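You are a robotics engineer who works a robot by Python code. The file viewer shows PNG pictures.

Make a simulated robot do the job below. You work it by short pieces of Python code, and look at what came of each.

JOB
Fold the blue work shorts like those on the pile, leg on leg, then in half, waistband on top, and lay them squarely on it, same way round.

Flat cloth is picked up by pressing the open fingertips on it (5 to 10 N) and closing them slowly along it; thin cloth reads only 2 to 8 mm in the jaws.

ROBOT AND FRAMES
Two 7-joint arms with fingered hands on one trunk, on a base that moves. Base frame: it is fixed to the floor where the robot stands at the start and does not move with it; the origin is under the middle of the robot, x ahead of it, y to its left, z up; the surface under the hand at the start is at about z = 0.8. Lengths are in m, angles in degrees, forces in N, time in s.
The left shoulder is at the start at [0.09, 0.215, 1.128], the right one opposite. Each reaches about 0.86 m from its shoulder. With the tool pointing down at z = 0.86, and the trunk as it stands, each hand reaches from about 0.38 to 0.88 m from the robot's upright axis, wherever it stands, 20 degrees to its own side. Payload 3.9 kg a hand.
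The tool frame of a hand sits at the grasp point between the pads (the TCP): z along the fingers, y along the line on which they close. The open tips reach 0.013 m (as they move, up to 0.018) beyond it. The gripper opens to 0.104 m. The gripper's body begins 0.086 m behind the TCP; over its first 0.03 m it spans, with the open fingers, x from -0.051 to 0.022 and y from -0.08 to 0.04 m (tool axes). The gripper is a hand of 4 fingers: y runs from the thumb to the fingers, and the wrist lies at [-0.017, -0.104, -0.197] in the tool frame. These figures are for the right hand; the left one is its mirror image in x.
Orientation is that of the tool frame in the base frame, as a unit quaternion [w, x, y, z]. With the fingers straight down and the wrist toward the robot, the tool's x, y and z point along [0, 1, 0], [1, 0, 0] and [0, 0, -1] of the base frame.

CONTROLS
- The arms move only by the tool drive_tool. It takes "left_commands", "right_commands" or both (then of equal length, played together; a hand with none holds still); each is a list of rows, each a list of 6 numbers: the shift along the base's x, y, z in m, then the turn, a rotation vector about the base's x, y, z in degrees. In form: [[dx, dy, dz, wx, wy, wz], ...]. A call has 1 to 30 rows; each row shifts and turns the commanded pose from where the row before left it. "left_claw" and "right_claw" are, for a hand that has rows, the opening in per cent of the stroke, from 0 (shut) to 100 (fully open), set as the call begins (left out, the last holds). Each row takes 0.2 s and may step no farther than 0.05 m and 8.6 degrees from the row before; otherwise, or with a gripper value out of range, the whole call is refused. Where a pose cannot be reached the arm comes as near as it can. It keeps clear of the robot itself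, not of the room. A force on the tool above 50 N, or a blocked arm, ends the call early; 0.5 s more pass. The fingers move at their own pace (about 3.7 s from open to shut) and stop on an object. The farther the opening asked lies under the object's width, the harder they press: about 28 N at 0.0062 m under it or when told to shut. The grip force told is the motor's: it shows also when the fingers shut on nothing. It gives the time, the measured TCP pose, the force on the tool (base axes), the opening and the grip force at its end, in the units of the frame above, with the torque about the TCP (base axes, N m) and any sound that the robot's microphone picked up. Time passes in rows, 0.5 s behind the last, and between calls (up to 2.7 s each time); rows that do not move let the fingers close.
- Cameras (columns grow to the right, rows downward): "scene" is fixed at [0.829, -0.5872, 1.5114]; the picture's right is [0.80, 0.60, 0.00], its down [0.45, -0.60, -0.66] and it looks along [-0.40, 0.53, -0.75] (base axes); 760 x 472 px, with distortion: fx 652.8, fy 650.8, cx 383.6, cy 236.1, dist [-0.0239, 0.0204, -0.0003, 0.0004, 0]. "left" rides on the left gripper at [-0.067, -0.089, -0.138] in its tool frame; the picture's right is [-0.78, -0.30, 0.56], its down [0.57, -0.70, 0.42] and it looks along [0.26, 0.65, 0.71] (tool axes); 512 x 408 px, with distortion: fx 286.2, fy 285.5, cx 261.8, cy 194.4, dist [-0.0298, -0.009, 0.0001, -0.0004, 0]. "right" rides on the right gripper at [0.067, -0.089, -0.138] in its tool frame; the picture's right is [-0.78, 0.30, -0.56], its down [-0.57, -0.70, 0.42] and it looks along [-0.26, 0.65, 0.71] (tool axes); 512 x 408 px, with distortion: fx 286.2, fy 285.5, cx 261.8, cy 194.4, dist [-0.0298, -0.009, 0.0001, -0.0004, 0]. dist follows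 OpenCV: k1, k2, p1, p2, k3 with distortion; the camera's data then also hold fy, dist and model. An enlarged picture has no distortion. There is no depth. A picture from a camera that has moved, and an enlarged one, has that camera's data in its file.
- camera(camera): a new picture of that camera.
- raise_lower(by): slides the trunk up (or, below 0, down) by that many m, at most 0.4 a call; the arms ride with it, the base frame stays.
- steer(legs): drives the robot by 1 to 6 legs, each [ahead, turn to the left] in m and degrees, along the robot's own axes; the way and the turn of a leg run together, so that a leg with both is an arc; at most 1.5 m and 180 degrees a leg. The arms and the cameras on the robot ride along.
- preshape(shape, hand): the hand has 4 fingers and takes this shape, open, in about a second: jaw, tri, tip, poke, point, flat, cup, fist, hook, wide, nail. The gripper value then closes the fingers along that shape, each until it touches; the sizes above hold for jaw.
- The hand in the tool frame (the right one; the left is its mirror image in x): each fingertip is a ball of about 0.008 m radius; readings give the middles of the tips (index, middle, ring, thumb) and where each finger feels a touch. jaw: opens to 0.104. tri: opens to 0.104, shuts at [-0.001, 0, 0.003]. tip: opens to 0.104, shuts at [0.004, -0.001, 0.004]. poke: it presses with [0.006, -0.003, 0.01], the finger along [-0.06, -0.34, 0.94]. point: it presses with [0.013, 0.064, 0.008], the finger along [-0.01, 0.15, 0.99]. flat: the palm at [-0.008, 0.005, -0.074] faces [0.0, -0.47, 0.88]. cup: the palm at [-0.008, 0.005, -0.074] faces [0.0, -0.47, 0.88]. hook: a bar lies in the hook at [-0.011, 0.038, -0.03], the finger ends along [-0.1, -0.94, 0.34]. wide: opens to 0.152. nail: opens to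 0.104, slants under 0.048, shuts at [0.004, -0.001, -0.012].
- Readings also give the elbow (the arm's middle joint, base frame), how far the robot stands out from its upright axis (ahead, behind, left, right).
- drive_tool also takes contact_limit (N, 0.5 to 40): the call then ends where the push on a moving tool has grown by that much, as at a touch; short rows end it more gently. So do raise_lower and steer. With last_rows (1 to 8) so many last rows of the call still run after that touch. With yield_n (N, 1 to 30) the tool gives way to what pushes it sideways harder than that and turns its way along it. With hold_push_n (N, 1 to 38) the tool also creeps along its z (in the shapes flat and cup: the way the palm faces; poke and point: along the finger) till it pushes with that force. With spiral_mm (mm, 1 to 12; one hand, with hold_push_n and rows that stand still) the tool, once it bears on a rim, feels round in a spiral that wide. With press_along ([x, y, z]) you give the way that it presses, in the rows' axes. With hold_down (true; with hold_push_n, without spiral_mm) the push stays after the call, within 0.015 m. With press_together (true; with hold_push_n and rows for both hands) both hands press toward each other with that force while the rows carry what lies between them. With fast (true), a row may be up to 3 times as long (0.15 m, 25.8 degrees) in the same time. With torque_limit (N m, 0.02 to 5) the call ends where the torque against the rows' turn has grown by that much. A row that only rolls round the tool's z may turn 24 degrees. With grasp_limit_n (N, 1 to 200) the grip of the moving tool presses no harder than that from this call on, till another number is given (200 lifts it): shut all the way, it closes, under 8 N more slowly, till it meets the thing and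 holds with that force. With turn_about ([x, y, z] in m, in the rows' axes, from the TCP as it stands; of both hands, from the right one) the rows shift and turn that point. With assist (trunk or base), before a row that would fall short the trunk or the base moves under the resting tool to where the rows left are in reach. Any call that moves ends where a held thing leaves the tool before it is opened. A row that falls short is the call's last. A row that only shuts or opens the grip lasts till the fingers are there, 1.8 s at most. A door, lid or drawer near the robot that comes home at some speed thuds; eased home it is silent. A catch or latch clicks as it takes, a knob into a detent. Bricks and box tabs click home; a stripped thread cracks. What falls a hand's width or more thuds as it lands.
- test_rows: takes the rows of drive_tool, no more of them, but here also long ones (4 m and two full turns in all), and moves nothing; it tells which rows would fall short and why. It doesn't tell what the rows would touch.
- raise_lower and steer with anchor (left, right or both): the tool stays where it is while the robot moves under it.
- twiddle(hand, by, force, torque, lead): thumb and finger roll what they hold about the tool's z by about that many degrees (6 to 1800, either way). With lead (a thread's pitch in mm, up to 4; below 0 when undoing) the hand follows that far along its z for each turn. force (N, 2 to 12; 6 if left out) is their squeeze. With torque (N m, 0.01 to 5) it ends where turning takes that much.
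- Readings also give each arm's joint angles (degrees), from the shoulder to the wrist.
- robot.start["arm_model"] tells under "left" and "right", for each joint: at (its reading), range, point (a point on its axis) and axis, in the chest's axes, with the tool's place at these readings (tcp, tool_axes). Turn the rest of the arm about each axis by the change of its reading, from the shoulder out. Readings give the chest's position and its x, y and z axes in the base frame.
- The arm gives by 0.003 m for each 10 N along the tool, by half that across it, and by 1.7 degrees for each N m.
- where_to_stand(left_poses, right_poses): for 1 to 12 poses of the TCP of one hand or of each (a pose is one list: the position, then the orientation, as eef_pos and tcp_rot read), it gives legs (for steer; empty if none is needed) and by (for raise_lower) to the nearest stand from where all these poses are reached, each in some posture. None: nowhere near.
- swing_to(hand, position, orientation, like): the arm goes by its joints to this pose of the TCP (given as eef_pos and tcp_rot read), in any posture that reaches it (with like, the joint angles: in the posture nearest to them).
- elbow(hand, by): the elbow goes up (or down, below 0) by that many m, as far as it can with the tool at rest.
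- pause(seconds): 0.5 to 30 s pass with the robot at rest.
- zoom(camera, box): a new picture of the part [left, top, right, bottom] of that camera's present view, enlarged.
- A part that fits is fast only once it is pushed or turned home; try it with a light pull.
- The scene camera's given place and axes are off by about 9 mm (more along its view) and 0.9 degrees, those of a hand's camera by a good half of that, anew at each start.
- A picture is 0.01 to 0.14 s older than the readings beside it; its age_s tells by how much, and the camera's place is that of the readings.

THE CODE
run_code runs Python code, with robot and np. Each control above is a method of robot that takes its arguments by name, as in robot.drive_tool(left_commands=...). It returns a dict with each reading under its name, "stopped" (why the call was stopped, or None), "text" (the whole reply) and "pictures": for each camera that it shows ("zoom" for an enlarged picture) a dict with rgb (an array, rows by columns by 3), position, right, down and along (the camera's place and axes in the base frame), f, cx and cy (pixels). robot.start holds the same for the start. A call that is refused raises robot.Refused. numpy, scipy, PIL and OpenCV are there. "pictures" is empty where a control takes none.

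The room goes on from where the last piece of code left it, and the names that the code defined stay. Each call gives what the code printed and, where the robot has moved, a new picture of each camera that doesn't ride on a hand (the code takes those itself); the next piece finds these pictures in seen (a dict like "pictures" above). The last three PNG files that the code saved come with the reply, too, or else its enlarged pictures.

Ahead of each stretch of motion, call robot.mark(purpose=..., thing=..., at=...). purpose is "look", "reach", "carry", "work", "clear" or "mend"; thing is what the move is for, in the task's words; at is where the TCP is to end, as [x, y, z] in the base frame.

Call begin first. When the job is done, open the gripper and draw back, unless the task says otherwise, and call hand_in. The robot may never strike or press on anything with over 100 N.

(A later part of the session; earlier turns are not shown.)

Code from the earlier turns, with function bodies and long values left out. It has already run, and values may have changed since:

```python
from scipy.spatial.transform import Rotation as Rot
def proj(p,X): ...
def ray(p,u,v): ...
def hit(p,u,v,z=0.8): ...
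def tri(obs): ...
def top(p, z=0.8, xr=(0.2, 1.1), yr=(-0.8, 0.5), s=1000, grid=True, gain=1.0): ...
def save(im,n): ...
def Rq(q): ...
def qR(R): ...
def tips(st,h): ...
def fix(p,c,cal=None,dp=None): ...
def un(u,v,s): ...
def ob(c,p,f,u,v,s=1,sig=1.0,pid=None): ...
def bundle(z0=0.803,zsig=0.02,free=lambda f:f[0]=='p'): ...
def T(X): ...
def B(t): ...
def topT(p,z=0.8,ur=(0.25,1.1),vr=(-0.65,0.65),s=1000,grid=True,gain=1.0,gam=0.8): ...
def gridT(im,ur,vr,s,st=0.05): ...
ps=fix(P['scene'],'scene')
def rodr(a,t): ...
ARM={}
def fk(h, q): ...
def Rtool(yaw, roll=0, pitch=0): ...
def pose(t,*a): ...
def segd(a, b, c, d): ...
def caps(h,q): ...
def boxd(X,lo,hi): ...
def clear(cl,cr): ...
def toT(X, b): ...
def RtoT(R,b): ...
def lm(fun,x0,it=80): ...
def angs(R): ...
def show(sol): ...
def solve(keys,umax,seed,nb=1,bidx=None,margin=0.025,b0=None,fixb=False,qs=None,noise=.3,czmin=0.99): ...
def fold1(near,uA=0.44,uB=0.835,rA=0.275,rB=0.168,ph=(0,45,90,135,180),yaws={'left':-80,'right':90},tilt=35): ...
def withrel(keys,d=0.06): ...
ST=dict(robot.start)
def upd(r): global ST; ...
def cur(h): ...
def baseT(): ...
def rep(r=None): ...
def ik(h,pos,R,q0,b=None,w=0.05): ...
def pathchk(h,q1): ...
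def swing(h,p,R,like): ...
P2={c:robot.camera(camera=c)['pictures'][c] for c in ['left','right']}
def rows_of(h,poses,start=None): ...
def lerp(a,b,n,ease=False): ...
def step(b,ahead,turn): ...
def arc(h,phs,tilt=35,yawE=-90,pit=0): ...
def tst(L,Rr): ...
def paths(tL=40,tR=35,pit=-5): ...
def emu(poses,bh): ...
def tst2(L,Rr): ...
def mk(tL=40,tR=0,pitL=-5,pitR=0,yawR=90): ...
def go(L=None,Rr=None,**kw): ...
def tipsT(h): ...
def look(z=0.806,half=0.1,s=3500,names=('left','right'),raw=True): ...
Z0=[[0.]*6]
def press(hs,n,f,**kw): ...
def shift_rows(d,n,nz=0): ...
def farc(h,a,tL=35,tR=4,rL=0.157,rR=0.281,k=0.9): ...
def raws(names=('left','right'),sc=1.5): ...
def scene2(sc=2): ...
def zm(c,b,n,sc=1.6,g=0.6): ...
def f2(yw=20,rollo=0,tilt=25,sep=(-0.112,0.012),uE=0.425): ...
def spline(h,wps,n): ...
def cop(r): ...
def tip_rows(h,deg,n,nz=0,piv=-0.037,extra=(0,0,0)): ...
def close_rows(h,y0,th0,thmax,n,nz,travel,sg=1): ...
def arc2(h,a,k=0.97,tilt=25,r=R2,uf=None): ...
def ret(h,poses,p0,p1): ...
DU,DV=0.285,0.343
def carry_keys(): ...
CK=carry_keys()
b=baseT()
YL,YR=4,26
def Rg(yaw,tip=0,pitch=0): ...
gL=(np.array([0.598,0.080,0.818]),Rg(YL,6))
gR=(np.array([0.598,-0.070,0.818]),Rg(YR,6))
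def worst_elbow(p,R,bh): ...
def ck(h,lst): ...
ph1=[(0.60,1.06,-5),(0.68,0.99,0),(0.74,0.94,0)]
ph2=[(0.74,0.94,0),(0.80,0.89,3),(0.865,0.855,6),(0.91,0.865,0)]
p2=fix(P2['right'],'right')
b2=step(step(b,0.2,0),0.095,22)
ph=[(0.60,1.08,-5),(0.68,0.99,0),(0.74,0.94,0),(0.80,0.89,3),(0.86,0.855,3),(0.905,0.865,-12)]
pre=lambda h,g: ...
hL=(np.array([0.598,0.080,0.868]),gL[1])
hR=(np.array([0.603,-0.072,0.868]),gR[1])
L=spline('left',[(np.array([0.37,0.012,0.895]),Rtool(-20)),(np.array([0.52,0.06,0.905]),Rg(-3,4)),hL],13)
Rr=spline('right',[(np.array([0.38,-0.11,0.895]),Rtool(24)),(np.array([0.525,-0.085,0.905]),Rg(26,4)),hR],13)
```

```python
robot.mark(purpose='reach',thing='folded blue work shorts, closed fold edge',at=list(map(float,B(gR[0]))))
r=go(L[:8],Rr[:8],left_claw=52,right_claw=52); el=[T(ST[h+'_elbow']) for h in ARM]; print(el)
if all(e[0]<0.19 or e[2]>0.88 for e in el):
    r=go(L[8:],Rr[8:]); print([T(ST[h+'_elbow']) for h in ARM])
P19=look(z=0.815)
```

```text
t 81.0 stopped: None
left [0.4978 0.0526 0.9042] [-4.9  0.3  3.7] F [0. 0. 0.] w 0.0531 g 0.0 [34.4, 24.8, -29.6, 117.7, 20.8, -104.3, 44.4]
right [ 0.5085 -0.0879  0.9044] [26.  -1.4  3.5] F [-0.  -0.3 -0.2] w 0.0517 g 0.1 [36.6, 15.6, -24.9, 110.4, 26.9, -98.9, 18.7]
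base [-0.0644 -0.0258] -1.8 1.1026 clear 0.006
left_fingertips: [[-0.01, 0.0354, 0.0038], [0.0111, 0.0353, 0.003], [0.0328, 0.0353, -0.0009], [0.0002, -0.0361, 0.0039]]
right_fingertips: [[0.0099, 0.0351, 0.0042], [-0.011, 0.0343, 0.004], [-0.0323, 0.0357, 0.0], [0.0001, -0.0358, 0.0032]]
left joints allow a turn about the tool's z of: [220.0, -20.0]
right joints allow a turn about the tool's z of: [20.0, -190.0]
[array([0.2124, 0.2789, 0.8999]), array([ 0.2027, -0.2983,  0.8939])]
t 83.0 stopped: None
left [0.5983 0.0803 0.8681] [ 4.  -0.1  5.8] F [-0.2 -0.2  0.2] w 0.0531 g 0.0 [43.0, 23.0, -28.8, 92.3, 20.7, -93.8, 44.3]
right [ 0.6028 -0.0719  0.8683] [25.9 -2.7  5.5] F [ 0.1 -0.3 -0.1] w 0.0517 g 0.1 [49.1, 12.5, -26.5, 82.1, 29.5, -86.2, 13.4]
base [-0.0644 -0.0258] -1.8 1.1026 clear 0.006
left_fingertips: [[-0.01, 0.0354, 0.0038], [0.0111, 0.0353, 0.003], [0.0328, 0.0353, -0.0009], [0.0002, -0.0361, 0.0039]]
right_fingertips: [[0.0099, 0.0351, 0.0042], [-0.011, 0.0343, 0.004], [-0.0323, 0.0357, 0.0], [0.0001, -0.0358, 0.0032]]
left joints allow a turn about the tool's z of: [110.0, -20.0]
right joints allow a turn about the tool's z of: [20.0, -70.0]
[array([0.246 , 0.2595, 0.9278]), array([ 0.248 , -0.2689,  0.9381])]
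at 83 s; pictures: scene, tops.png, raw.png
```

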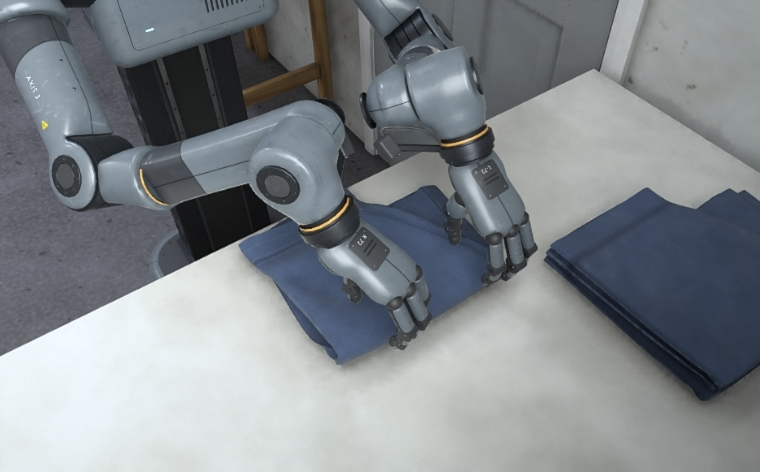

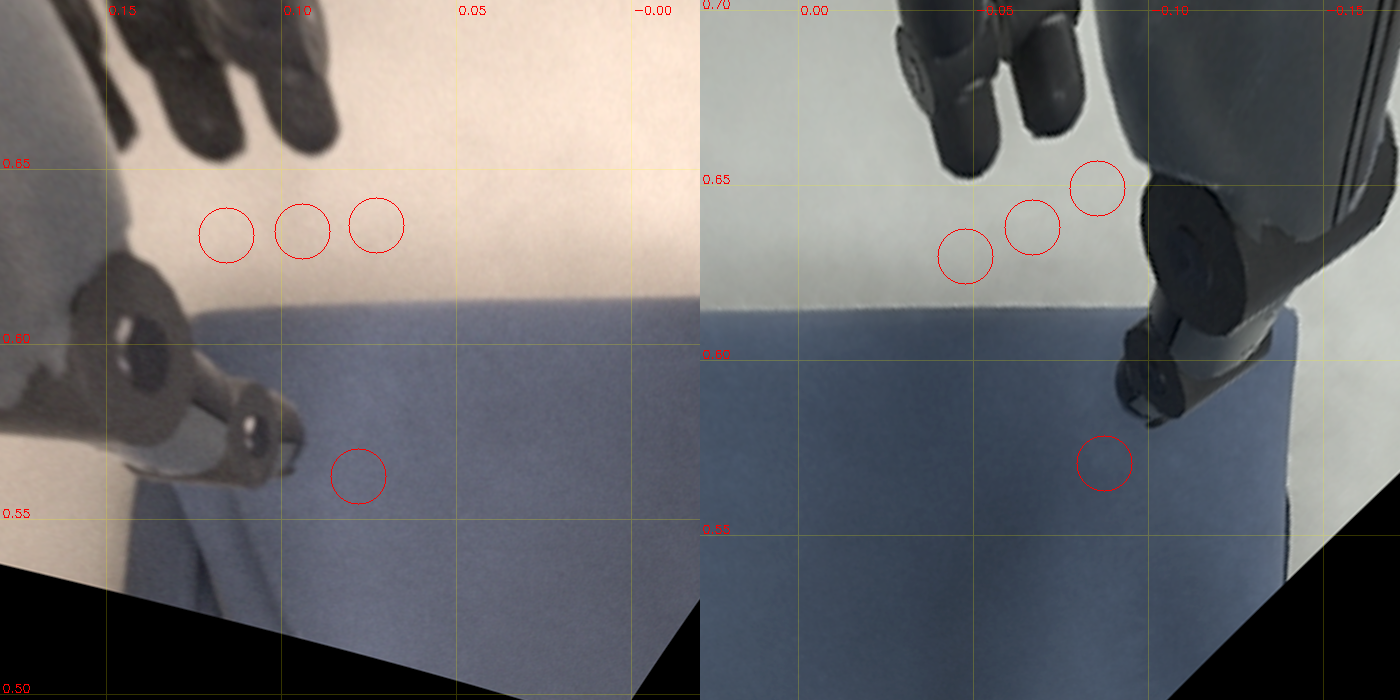

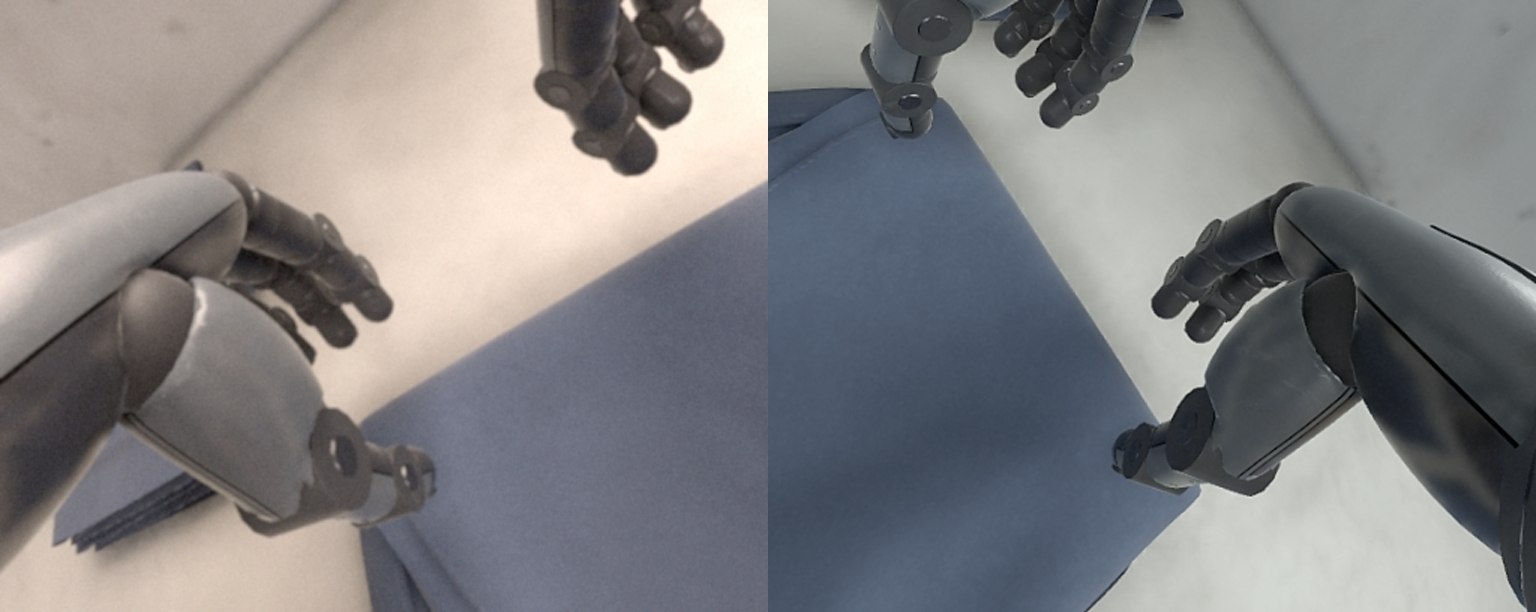

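```python
r=go(lerp(cur('left'),(np.array([0.590,0.082,0.829]),Rg(YL,6.5)),4),lerp(cur('right'),(np.array([0.596,-0.074,0.829]),Rg(YR,6.5)),4))
r=press(['left','right'],7,7); cop(r)
P20=raws()
```

```text
t 84.9 stopped: None
left [0.5893 0.0815 0.8289] [ 4.  -0.5  6.3] F [ 0.  -0.1  0.1] w 0.0531 g 0.1 [38.6, 22.8, -30.1, 92.8, 18.7, -90.1, 45.0]
right [ 0.5952 -0.0746  0.8285] [25.9 -2.7  5.5] F [ 0.3 -0.2  0.2] w 0.0517 g 0.1 [44.6, 12.6, -28.2, 82.7, 27.6, -82.6, 13.2]
base [-0.0644 -0.0258] -1.8 1.1026 clear 0.01
left_fingertips: [[-0.01, 0.0354, 0.0038], [0.0111, 0.0353, 0.003], [0.0328, 0.0353, -0.0009], [0.0002, -0.0361, 0.0039]]
right_fingertips: [[0.0099, 0.0351, 0.0042], [-0.011, 0.0343, 0.004], [-0.0323, 0.0357, 0.0], [0.0001, -0.0358, 0.0032]]
left joints allow a turn about the tool's z of: [110.0, -20.0]
right joints allow a turn about the tool's z of: [30.0, -70.0]
t 86.8 stopped: None
left [0.5878 0.0816 0.8124] [ 4.  -0.6  6.5] F [ 0.9 -0.3  5.4] w 0.0533 g 0.0 [37.3, 22.6, -30.8, 91.8, 18.0, -88.2, 45.2]
right [ 0.5928 -0.075   0.8148] [25.9 -2.8  5.5] F [ 0.2 -0.3  1.9] w 0.0544 g 0.1 [43.3, 12.5, -28.9, 82.2, 27.0, -81.1, 13.0]
base [-0.0644 -0.0258] -1.8 1.1028 clear 0.012
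left_mean force: [0.23, -0.04, 1.38]
left_fingertips: [[-0.01, 0.0354, 0.0038], [0.0111, 0.0353, 0.003], [0.0328, 0.0353, -0.0009], [0.0002, -0.0361, 0.0039]]
left_touch: [[-0.0141, 0.0371, 0.0121], [0.0133, 0.034, 0.0128], -, -]
right_mean force: [0.11, -0.26, 1.37]
right_fingertips: [[0.0099, 0.0351, 0.0042], [-0.011, 0.0343, 0.004], [-0.0323, 0.0357, 0.0], [0.0005, -0.0365, 0.0032]]
left joints allow a turn about the tool's z of: [110.0, -20.0]
right joints allow a turn about the tool's z of: [20.0, -70.0]
left f [-0.4  0.3 -5.5] cop x,y 0.0065 -0.002 tips z [0.8046 0.8054 0.8092 0.8126]
right f [-0.4 -0.2 -1.9] cop x,y 0.0198 -0.0231 tips z [0.8068 0.8071 0.811  0.8155]
at 87 s; pictures: scene, raw.png
```

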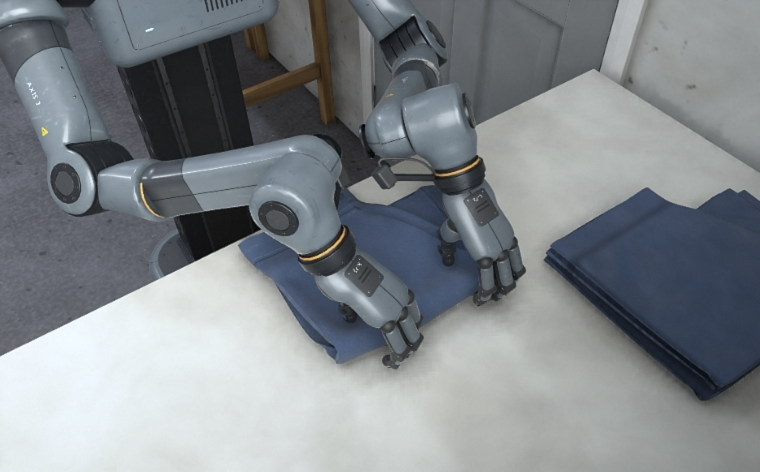

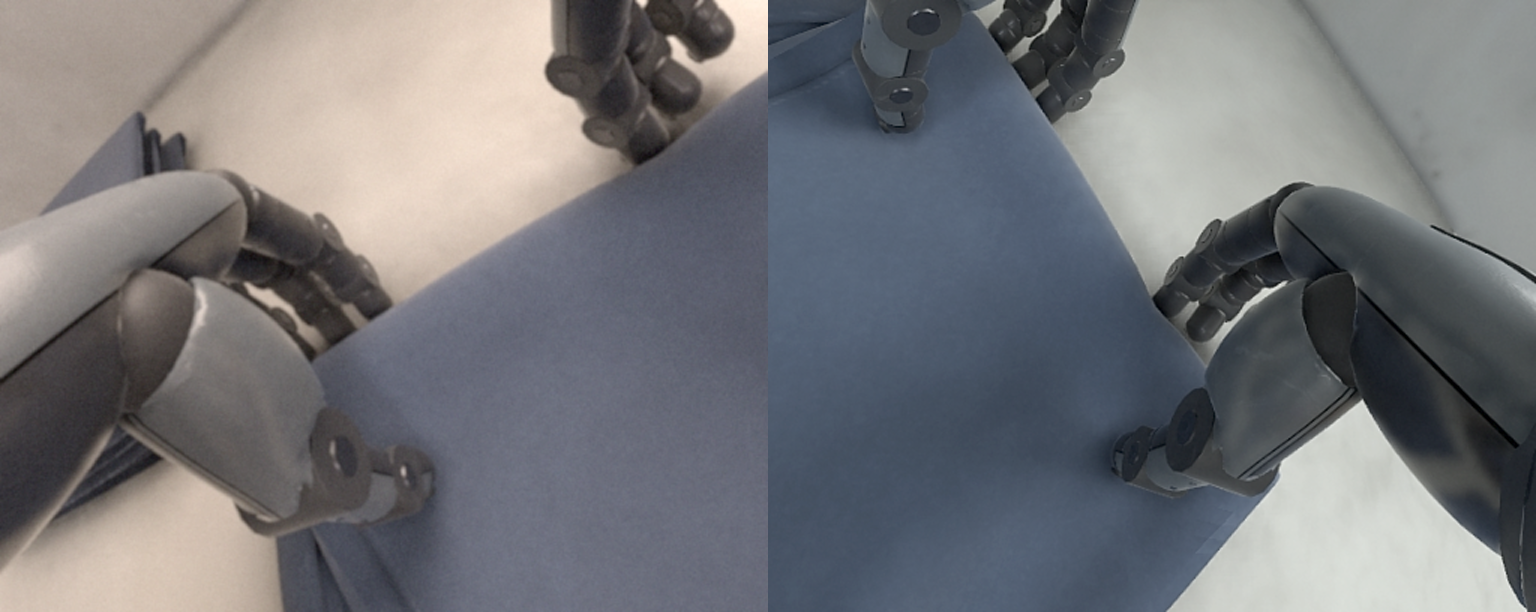

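```python
r=go(left_commands=Z0*4,right_commands=tip_rows('right',1.0,2,2),hold_push_n=7); cop(r)
```

```text
t 88.0 stopped: None
left [0.5876 0.0815 0.8123] [ 4.  -0.7  6.4] F [0.7 0.2 6.3] w 0.0538 g 0.1 [37.2, 22.6, -30.8, 91.9, 18.0, -88.0, 45.1]
right [ 0.5924 -0.0757  0.8109] [25.7 -3.4  6.7] F [0.2 0.1 4.5] w 0.0538 g 0.0 [44.0, 12.3, -29.0, 80.8, 27.5, -81.6, 12.9]
base [-0.0644 -0.0258] -1.8 1.1027 clear 0.01
left_mean force: [1.07, -0.13, 6.54]
left_fingertips: [[-0.01, 0.0354, 0.0038], [0.0111, 0.0353, 0.003], [0.0328, 0.0353, -0.0009], [0.0002, -0.0361, 0.0039]]
left_touch: [[-0.0129, 0.037, 0.0136], [0.0137, 0.0341, 0.0131], -, -]
right_mean force: [0.26, -0.07, 3.94]
right_fingertips: [[0.0099, 0.0351, 0.0042], [-0.011, 0.0343, 0.004], [-0.0323, 0.0357, 0.0], [0.0005, -0.0365, 0.0032]]
left joints allow a turn about the tool's z of: [110.0, -20.0]
right joints allow a turn about the tool's z of: [20.0, -70.0]
left f [ 0.1 -0.  -6.3] cop x,y -0.0004 0.0066 tips z [0.8046 0.8053 0.8091 0.8125]
right f [-0.  -0.4 -4.5] cop x,y 0.0083 -0.0272 tips z [0.8021 0.8025 0.8063 0.8125]
at 88 s; pictures: scene
```

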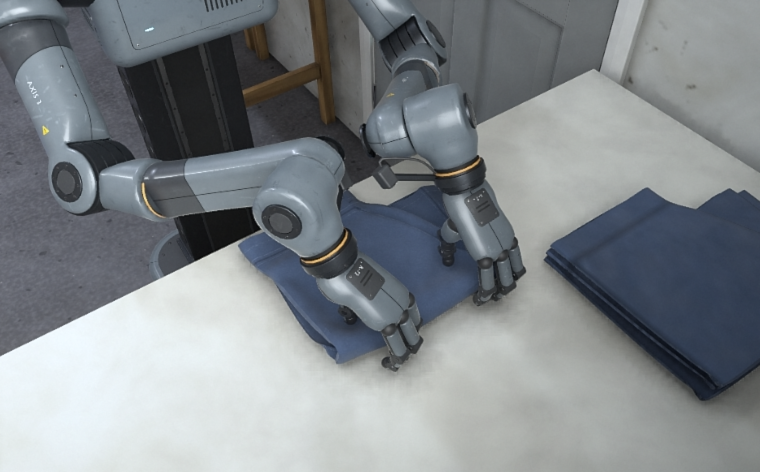

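```python
r=go(left_commands=Z0*4,right_commands=tip_rows('right',2.0,2,2),hold_push_n=7); cop(r)
zm('left',[330,20,500,156],'c1',2);
```

```text
t 89.2 stopped: None
left [0.5874 0.0816 0.8122] [ 4.  -0.7  6.3] F [1.5 0.1 6.2] w 0.0549 g 0.0 [37.1, 22.6, -30.8, 91.9, 17.9, -87.9, 45.2]
right [ 0.5926 -0.075   0.8107] [25.7 -4.   8.3] F [-0.2 -0.2  8.1] w 0.0536 g 0.0 [45.4, 11.8, -29.1, 78.8, 28.3, -82.7, 12.8]
base [-0.0644 -0.0258] -1.8 1.1028 clear 0.006
left_mean force: [1.22, 0.35, 6.84]
left_fingertips: [[-0.01, 0.0354, 0.0038], [0.0111, 0.0353, 0.003], [0.0328, 0.0353, -0.0009], [0.0002, -0.0361, 0.0039]]
left_touch: [[-0.0137, 0.0364, 0.0124], [0.0155, 0.0338, 0.0126], -, -]
right_mean force: [0.67, -0.86, 7.24]
right_fingertips: [[0.01, 0.0331, 0.0039], [-0.0108, 0.0349, 0.0041], [-0.0323, 0.0357, 0.0], [0.0005, -0.0365, 0.0032]]
right_touch: [[0.0127, 0.0356, 0.0122], [-0.0133, 0.033, 0.0132], -, -]
left joints allow a turn about the tool's z of: [110.0, -20.0]
right joints allow a turn about the tool's z of: [20.0, -60.0]
left f [-0.1  0.9 -6.3] cop x,y 0.0001 -0.008 tips z [0.8046 0.8053 0.809  0.8123]
right f [-0.1 -1.5 -8. ] cop x,y 0.0121 0.0203 tips z [0.8016 0.8011 0.805  0.8134]
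at 89 s; pictures: scene, zc1.png
```

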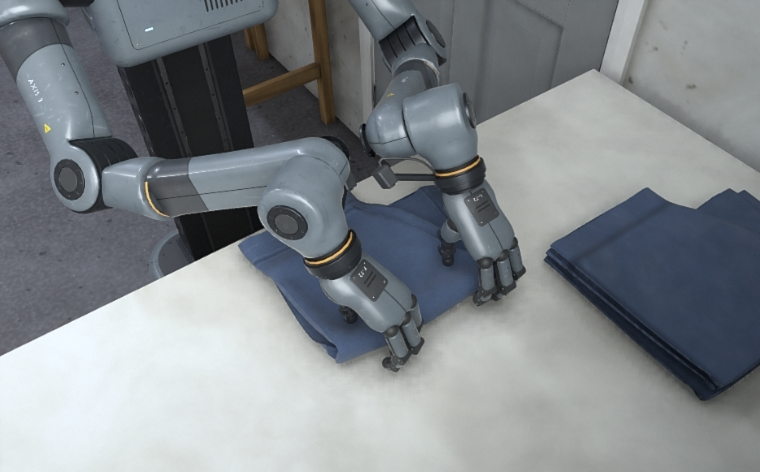

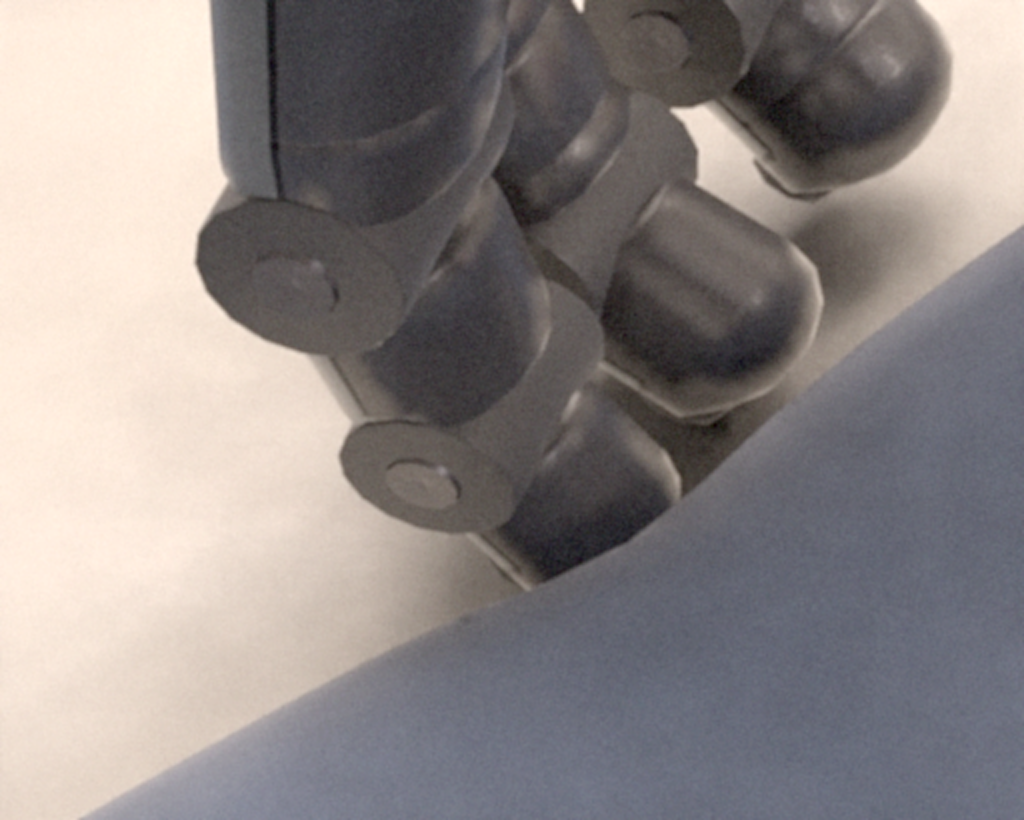

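```python
robot.mark(purpose='work',thing='folded blue work shorts: pinch up the closed fold, all layers',at=list(map(float,B([0.575,-0.083,0.812]))))
r=go(left_commands=close_rows('left',0.036,6.3,13,9,0,0.020),right_commands=close_rows('right',0.035,9.0,15,9,0,0.020),left_claw=0,right_claw=0,hold_push_n=6); cop(r)
r=go(left_commands=Z0*5,right_commands=Z0*5,left_claw=0,right_claw=0,hold_push_n=2.5); cop(r)
P21=raws(); p21=scene2()
```

```text
t 91.6 stopped: None
left [0.5678 0.0788 0.8129] [ 3.8 -1.2 13.1] F [ 2.  -2.1  4.6] w 0.0056 g 0.0 [38.1, 21.6, -29.2, 92.0, 22.3, -94.7, 44.2]
right [ 0.5755 -0.083   0.8119] [25.2 -6.6 13.9] F [1.6 2.5 3.2] w 0.0135 g 0.0 [46.6, 11.9, -28.9, 78.8, 30.3, -89.5, 12.9]
base [-0.0644 -0.0258] -1.8 1.1028 clear 0.006
left_fingertips: [[-0.0082, 0.0111, 0.0052], [0.0106, 0.0081, 0.0052], [0.0299, 0.0042, 0.0005], [-0.0002, -0.0224, 0.0029]]
right_fingertips: [[0.0079, 0.0158, 0.0053], [-0.0111, 0.0114, 0.0043], [-0.0295, 0.0033, 0.0006], [-0.0003, -0.0217, 0.0036]]
left joints allow a turn about the tool's z of: [110.0, -20.0]
right joints allow a turn about the tool's z of: [20.0, -60.0]
left f [-2.2  0.7 -4.9] cop x,y 0.0021 -0.0095 tips z [0.8054 0.8059 0.8113 0.8152]
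right f [ 1.6  1.6 -3.8] cop x,y 0.0091 -0.0108 tips z [0.8026 0.8047 0.8104 0.8142]
t 93.2 stopped: None
left [0.5672 0.0777 0.8153] [ 3.8 -1.2 13.2] F [ 0.5 -4.8  3.7] w 0.0 g 27.9 [38.3, 21.5, -29.1, 91.9, 22.5, -95.0, 44.3]
right [ 0.5754 -0.0822  0.8167] [25.2 -6.6 14. ] F [-0.7  2.2  5.7] w 0.0041 g 28.1 [47.1, 11.8, -28.8, 78.6, 30.4, -90.0, 13.0]
base [-0.0644 -0.0258] -1.8 1.1028 clear 0.005
left_mean force: [-0.61, -3.99, 4.07]
left_fingertips: [[-0.0073, 0.0049, 0.0054], [0.0105, 0.0046, 0.0051], [0.0304, 0.0035, 0.0004], [0.0027, -0.0194, 0.0047]]
right_mean force: [0.51, 2.4, 5.58]
right_fingertips: [[0.0073, 0.0077, 0.0029], [-0.0115, 0.0083, 0.0045], [-0.0297, 0.0044, 0.0005], [0.0003, -0.0149, 0.0017]]
left joints allow a turn about the tool's z of: [110.0, -20.0]
right joints allow a turn about the tool's z of: [20.0, -60.0]
left f [-4.8 -0.6 -3.6] cop x,y 0.0103 -0.0072 tips z [0.809  0.8092 0.8139 0.8151]
right f [ 2.3 -1.2 -5.6] cop x,y 0.004 -0.0055 tips z [0.8119 0.8101 0.815  0.819 ]
at 93 s; pictures: scene, raw.png, scene2.png
```

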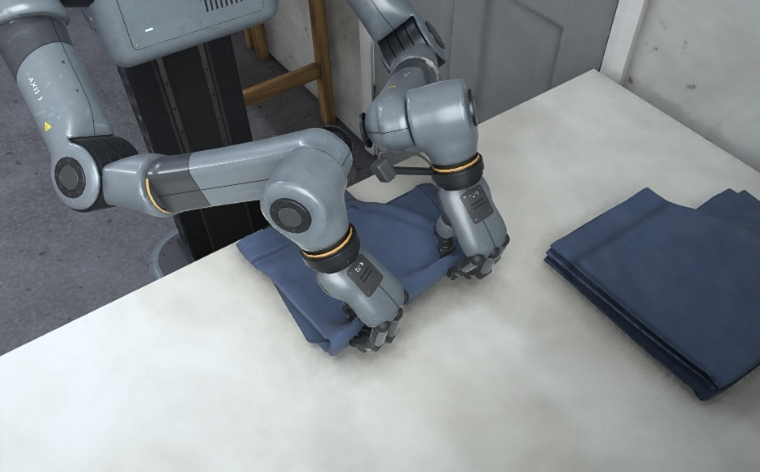

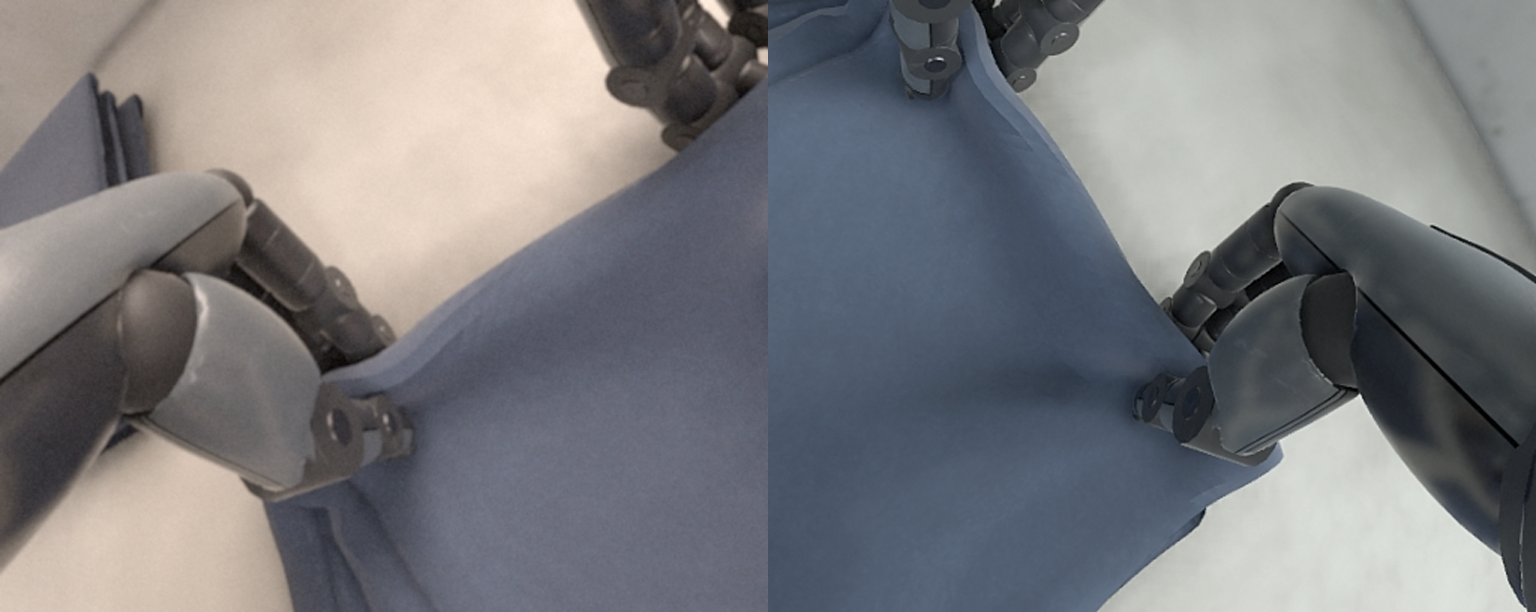

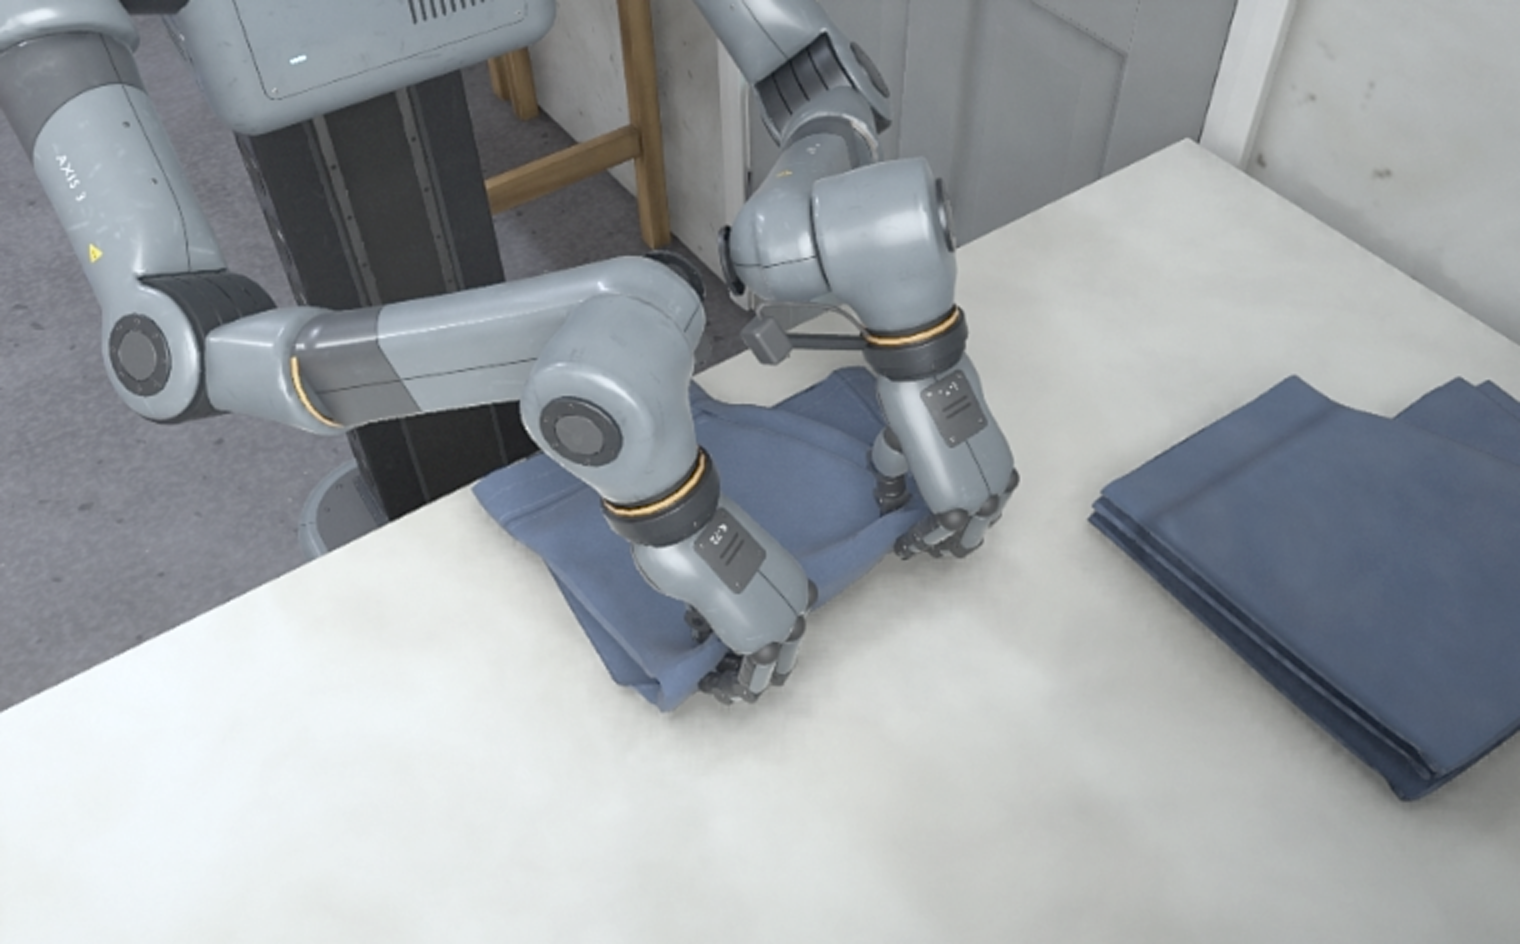

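```python
cL=cur('left')[0].copy(); cR=cur('right')[0].copy(); print(cL,cR)
SEP=np.array([cL[0]-cR[0],cL[1]-cR[1]-0.004,0.0]); H0=(cL+cR)/2
def both(Hc,yaw=0,tip=0,pitch=0):
    Rz=Rot.from_euler('z',yaw,degrees=True); d=Rz.apply(SEP/2)
    return (np.asarray(Hc)+d,Rz*Rg(YL,tip,pitch)),(np.asarray(Hc)-d,Rz*Rg(YR,tip,pitch))
robot.mark(purpose='carry',thing='folded blue work shorts onto the pile',at=list(map(float,B([0.855,0.26,0.85]))))
W_=[(0.571,0.823,13),(0.569,0.838,12),(0.564,0.862,10),(0.555,0.892,8),(0.542,0.926,6),(0.526,0.960,4),(0.508,0.993,2),(0.490,1.022,1),(0.474,1.046,0),(0.463,1.064,0),(0.458,1.074,0)]
PP=[both([u,H0[1],z],0,t) for u,z,t in W_]
L=[p[0] for p in PP];Rr=[p[1] for p in PP]; t=tst2(L,Rr); print(t)
if t.startswith('every'):
    r=go(L,Rr); print([T(ST[h+'_elbow']) for h in ARM])
    P22=raws(); p22=scene2()
```

```text
[0.5672 0.0777 0.8153] [ 0.5754 -0.0822  0.8167]
every row is in reach
t 95.9 stopped: None
left [0.4538 0.0774 1.0713] [4.  0.2 0. ] F [ 0.2 -4.4 -1.3] w 0.0 g 27.8 [59.8, 50.5, -30.4, 130.0, 55.5, -115.2, 72.3]
right [ 0.4626 -0.081   1.0711] [25.8 -0.2  0.1] F [-0.5  3.7 -2. ] w 0.0 g 27.4 [55.9, 25.7, -21.6, 120.4, 47.0, -113.1, 35.3]
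base [-0.0644 -0.0258] -1.8 1.104 clear 0.015
left_fingertips: [[-0.0062, 0.0045, 0.004], [0.0105, 0.0046, 0.0051], [0.0295, 0.0023, 0.0012], [0.0034, -0.0189, 0.0029]]
right_fingertips: [[0.0071, 0.008, 0.0046], [-0.0107, 0.0049, 0.0053], [-0.0295, 0.0023, 0.0003], [0.0003, -0.0138, 0.0029]]
left joints allow a turn about the tool's z of: [230.0, -50.0]
right joints allow a turn about the tool's z of: [50.0, -160.0]
[array([0.2654, 0.3565, 1.058 ]), array([ 0.2667, -0.3256,  0.9902])]
at 97 s; pictures: scene, raw.png, scene2.png
```

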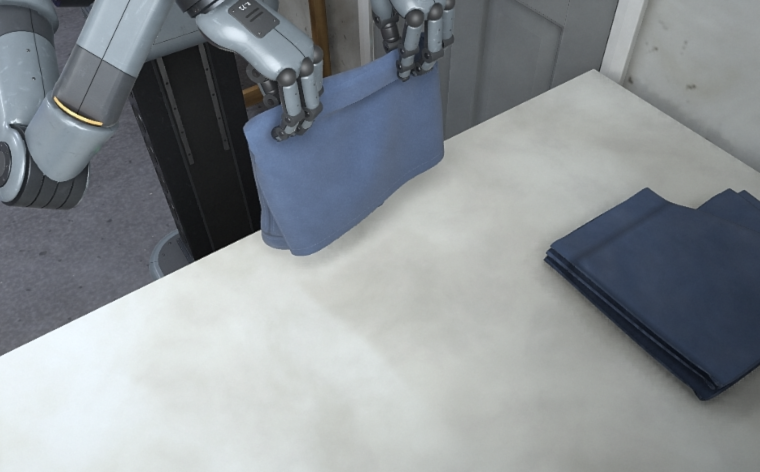

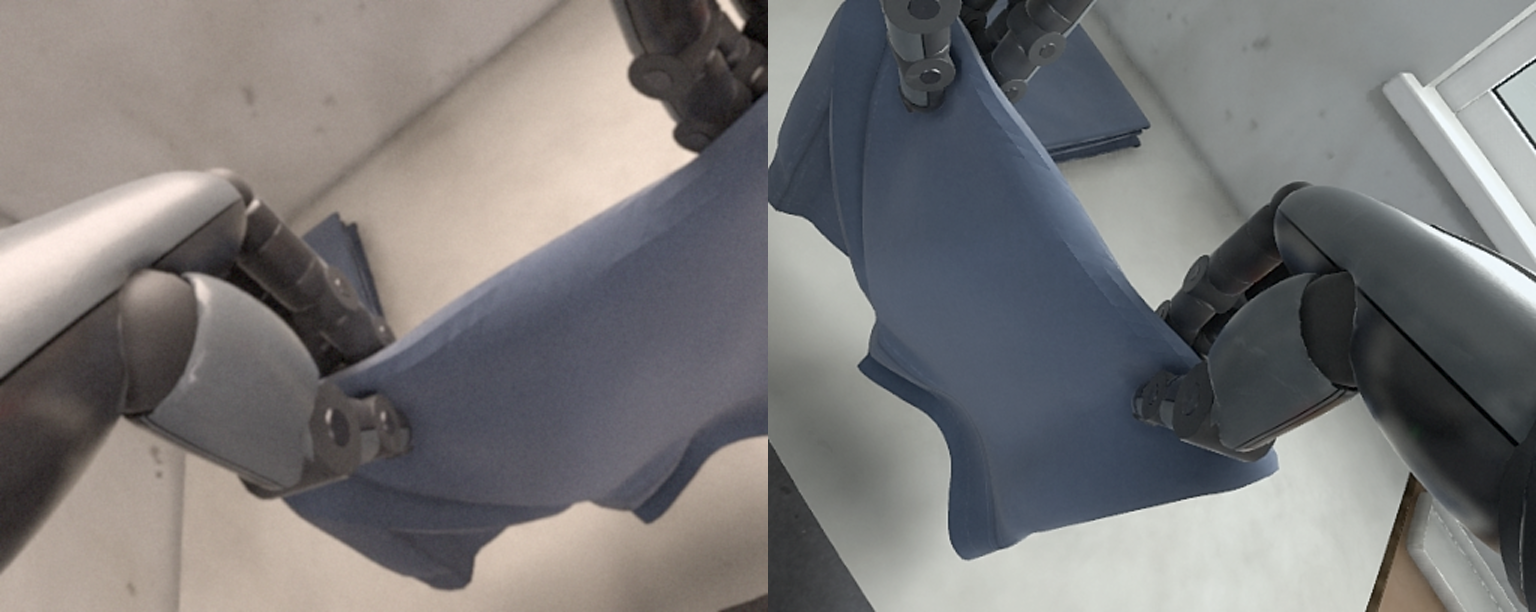

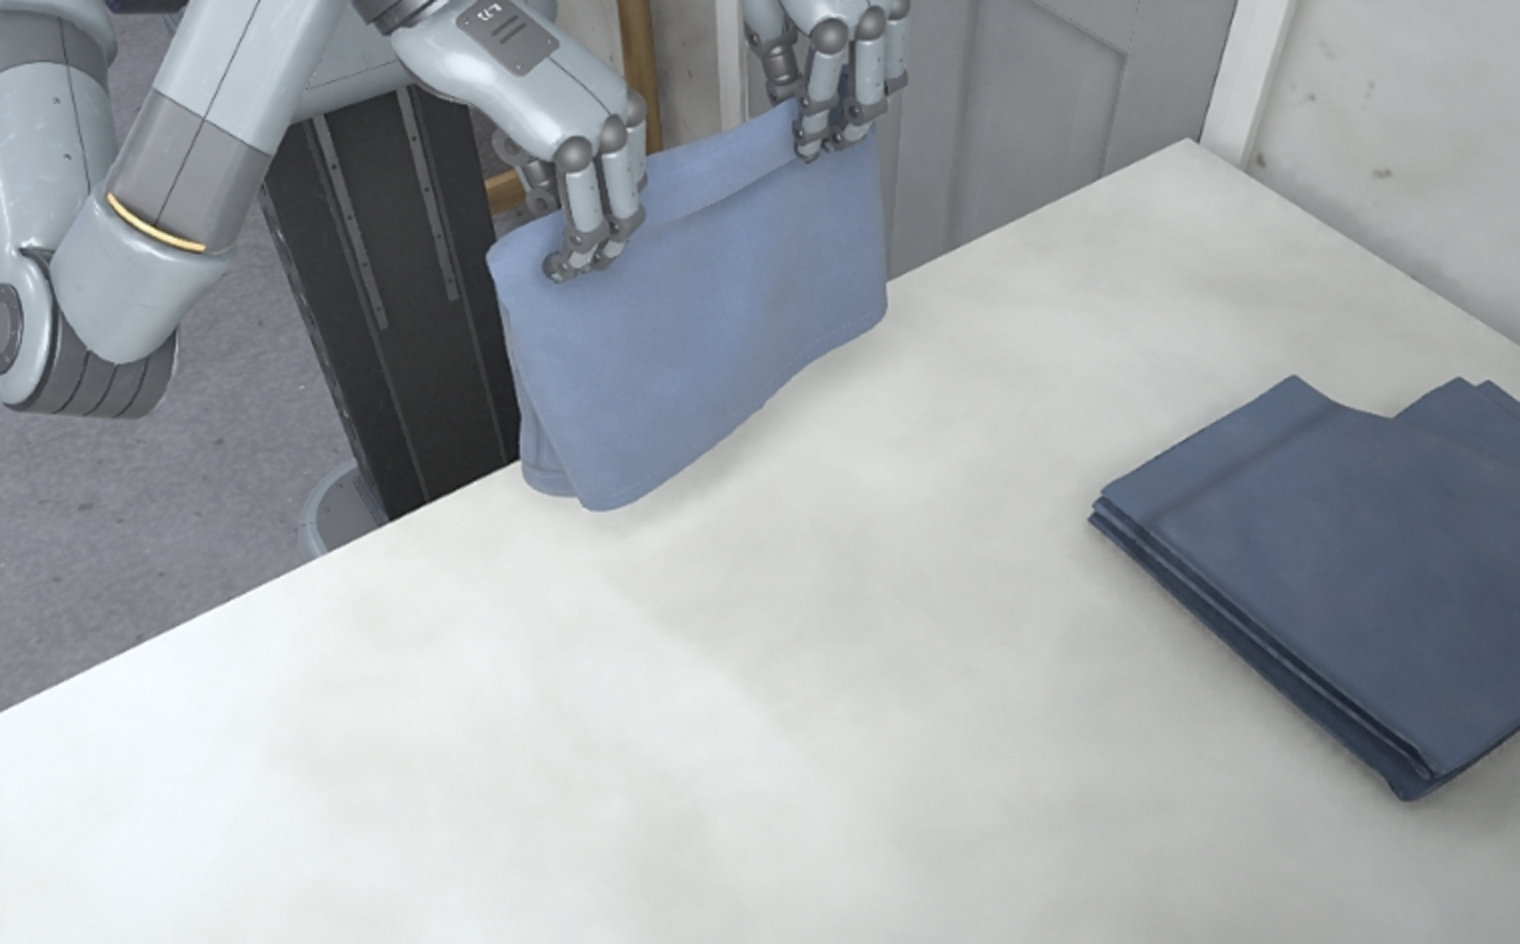

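```python
pr=fix(P22['right'],'right'); plf=fix(P22['left'],'left')
X,e=tri([(ps,*un(528,484,2)),(pr,*un(966-768,558,1.5))]); print('waist right',T(X),e)
X,e=tri([(plf,*un(648,522,1.5)),(pr,*un(860-768,365,1.5))]); print('waist left',T(X),e)
X,e=tri([(ps,*un(884,318,2)),(plf,*un(465,588,1.5))]); print('hem left',T(X),e)
SEP[1]-=0.003
b=baseT(); b2=step(step(b,0.2,0),0.095,22)
VH=H0[1]+DV; print(VH)
fin=both([0.60,VH,1.075],0,0,-10)
mid=[emu([fin[0]],b2)[0],emu([fin[1]],b2)[0]]; print(mid[0][0],mid[1][0])
Hm=(mid[0][0]+mid[1][0])/2; Hc=(cur('left')[0]+cur('right')[0])/2
n=9; PP=[]
for i in range(1,n+1):
    s_=i/n; s_=0.4*s_+0.6*(3*s_*s_-2*s_**3); PP.append(both(Hc+(Hm-Hc)*s_,-22*s_,0,-10*s_))
L=[p[0] for p in PP];Rr=[p[1] for p in PP]
lay=[both([u,VH,z],0,0,pt) for u,z,pt in [(0.62,1.05,-10),(0.69,0.995,-8),(0.76,0.93,-2),(0.82,0.88,4),(0.855,0.852,8),(0.90,0.865,-10)]]
print(tst2(L+emu([p[0] for p in lay],b2),Rr+emu([p[1] for p in lay],b2)))
```

```text
waist right [ 0.3994 -0.1219  0.8416] [np.float64(0.0025440992995797496), np.float64(0.002544099299579784)]
waist left [0.3978 0.0296 0.8744] [np.float64(0.005546846155286395), np.float64(0.005546846155286394)]
hem left [0.3983 0.1887 0.8251] [np.float64(0.0027296174898469054), np.float64(0.0027296174898468065)]
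0.3407689892055377
[0.4387 0.2393 1.075 ] [0.3891 0.0944 1.075 ]
every row is in reach
at 98 s; pictures: scene
```

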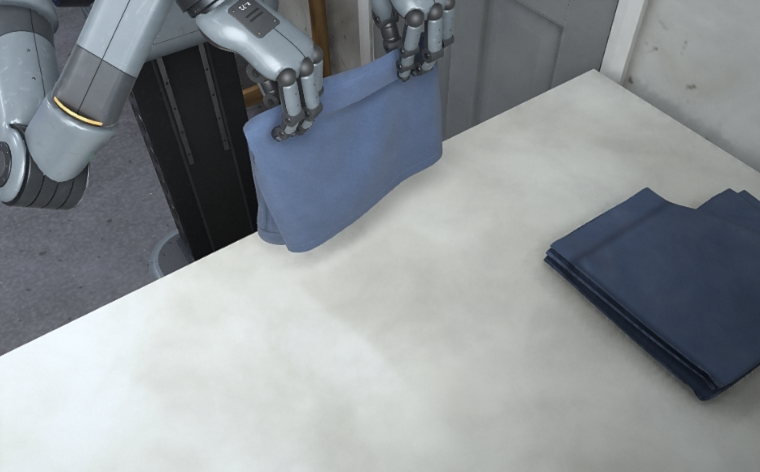

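```python
L=[(p+[0,0,0.008*(i+1)/n],R) for i,(p,R) in enumerate(L)];Rr=[(p+[0,0,0.008*(i+1)/n],R) for i,(p,R) in enumerate(Rr)]
r=go(L,Rr); el=[T(ST[h+'_elbow']) for h in ARM]; print(el)
b=baseT(); b2=step(step(b,0.2,0),0.095,22)
def ride(X,b,bh): 
    v=Rot.from_euler('z',bh[2]-b[2]).apply(np.asarray(X)-[b[0],b[1],0]); return v+[bh[0],bh[1],0]
elf=[ride(e,b,b2) for e in el]; print('elbows after',elf)
if elf[0][1]<0.51 and min(e[2] for e in el)>0.9:
    r=robot.steer(legs=[[0.2,0],[0.095,22]]); rep(r); print([T(ST[h+'_elbow']) for h in ARM]); print([l for l in r['text'].split('\n') if 'cut' in l or 'bump' in l or 'sound' in l])
```

```text
t 100.6 stopped: None
left [0.439  0.24   1.0823] [-17.7  -3.7  -9.1] F [-1.5 -4.1 -1.6] w 0.0 g 27.7 [17.9, 68.4, 16.6, 135.8, 73.9, -88.4, 30.1]
right [0.39   0.0952 1.0826] [ 4.6 -3.7 -9.5] F [ 1.3  3.2 -1.4] w 0.0 g 28.5 [99.2, 27.7, -64.3, 117.7, 59.9, -106.8, 95.7]
base [-0.0644 -0.0258] -1.8 1.1029 clear 0.011
left_fingertips: [[-0.007, 0.0037, 0.0044], [0.0105, 0.0046, 0.0051], [0.0301, 0.0009, 0.0001], [0.0016, -0.0176, 0.0044]]
right_fingertips: [[0.0071, 0.008, 0.0046], [-0.0107, 0.0073, 0.0053], [-0.0295, 0.0023, 0.0003], [-0.0012, -0.014, 0.0022]]
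left joints allow a turn about the tool's z of: [200.0, -30.0]
right joints allow a turn about the tool's z of: [50.0, -190.0]
[array([0.1086, 0.4613, 1.0219]), array([ 0.3017, -0.2591,  1.1901])]
elbows after [array([0.2067, 0.4995, 1.0219]), array([ 0.6555, -0.0961,  1.1901])]
t 104.0 stopped: None
left [0.6065 0.4181 1.0829] [ 4.1  0.  -9.8] F [ 0.1 -4.5 -1.2] w 0.0 g 28.0 [17.9, 68.4, 16.6, 135.7, 74.0, -88.4, 30.0]
right [0.6152 0.2658 1.0833] [ 26.2   0.3 -10.2] F [-0.1  3.8 -1.5] w 0.0 g 27.8 [99.1, 27.6, -64.2, 117.7, 59.8, -106.9, 96.0]
base [ 0.2386 -0.0138] 20.2 1.103 clear 0.011
[array([0.2172, 0.4994, 1.0222]), array([ 0.6675, -0.0949,  1.1899])]
[]
at 104 s; pictures: scene
```

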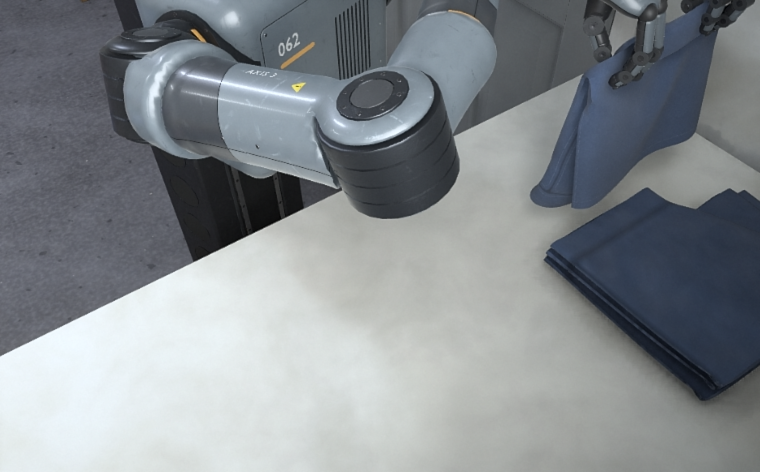

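```python
P23=raws(); p23=scene2()
save(np.hstack([topT(fix(P23[c],c),z=0.83,ur=(0.5,1.0),vr=(0.12,0.6),s=1500) for c in ['left','right']]),'tops.png')
```

```text
at 107 s; pictures: raw.png, scene2.png, tops.png
```

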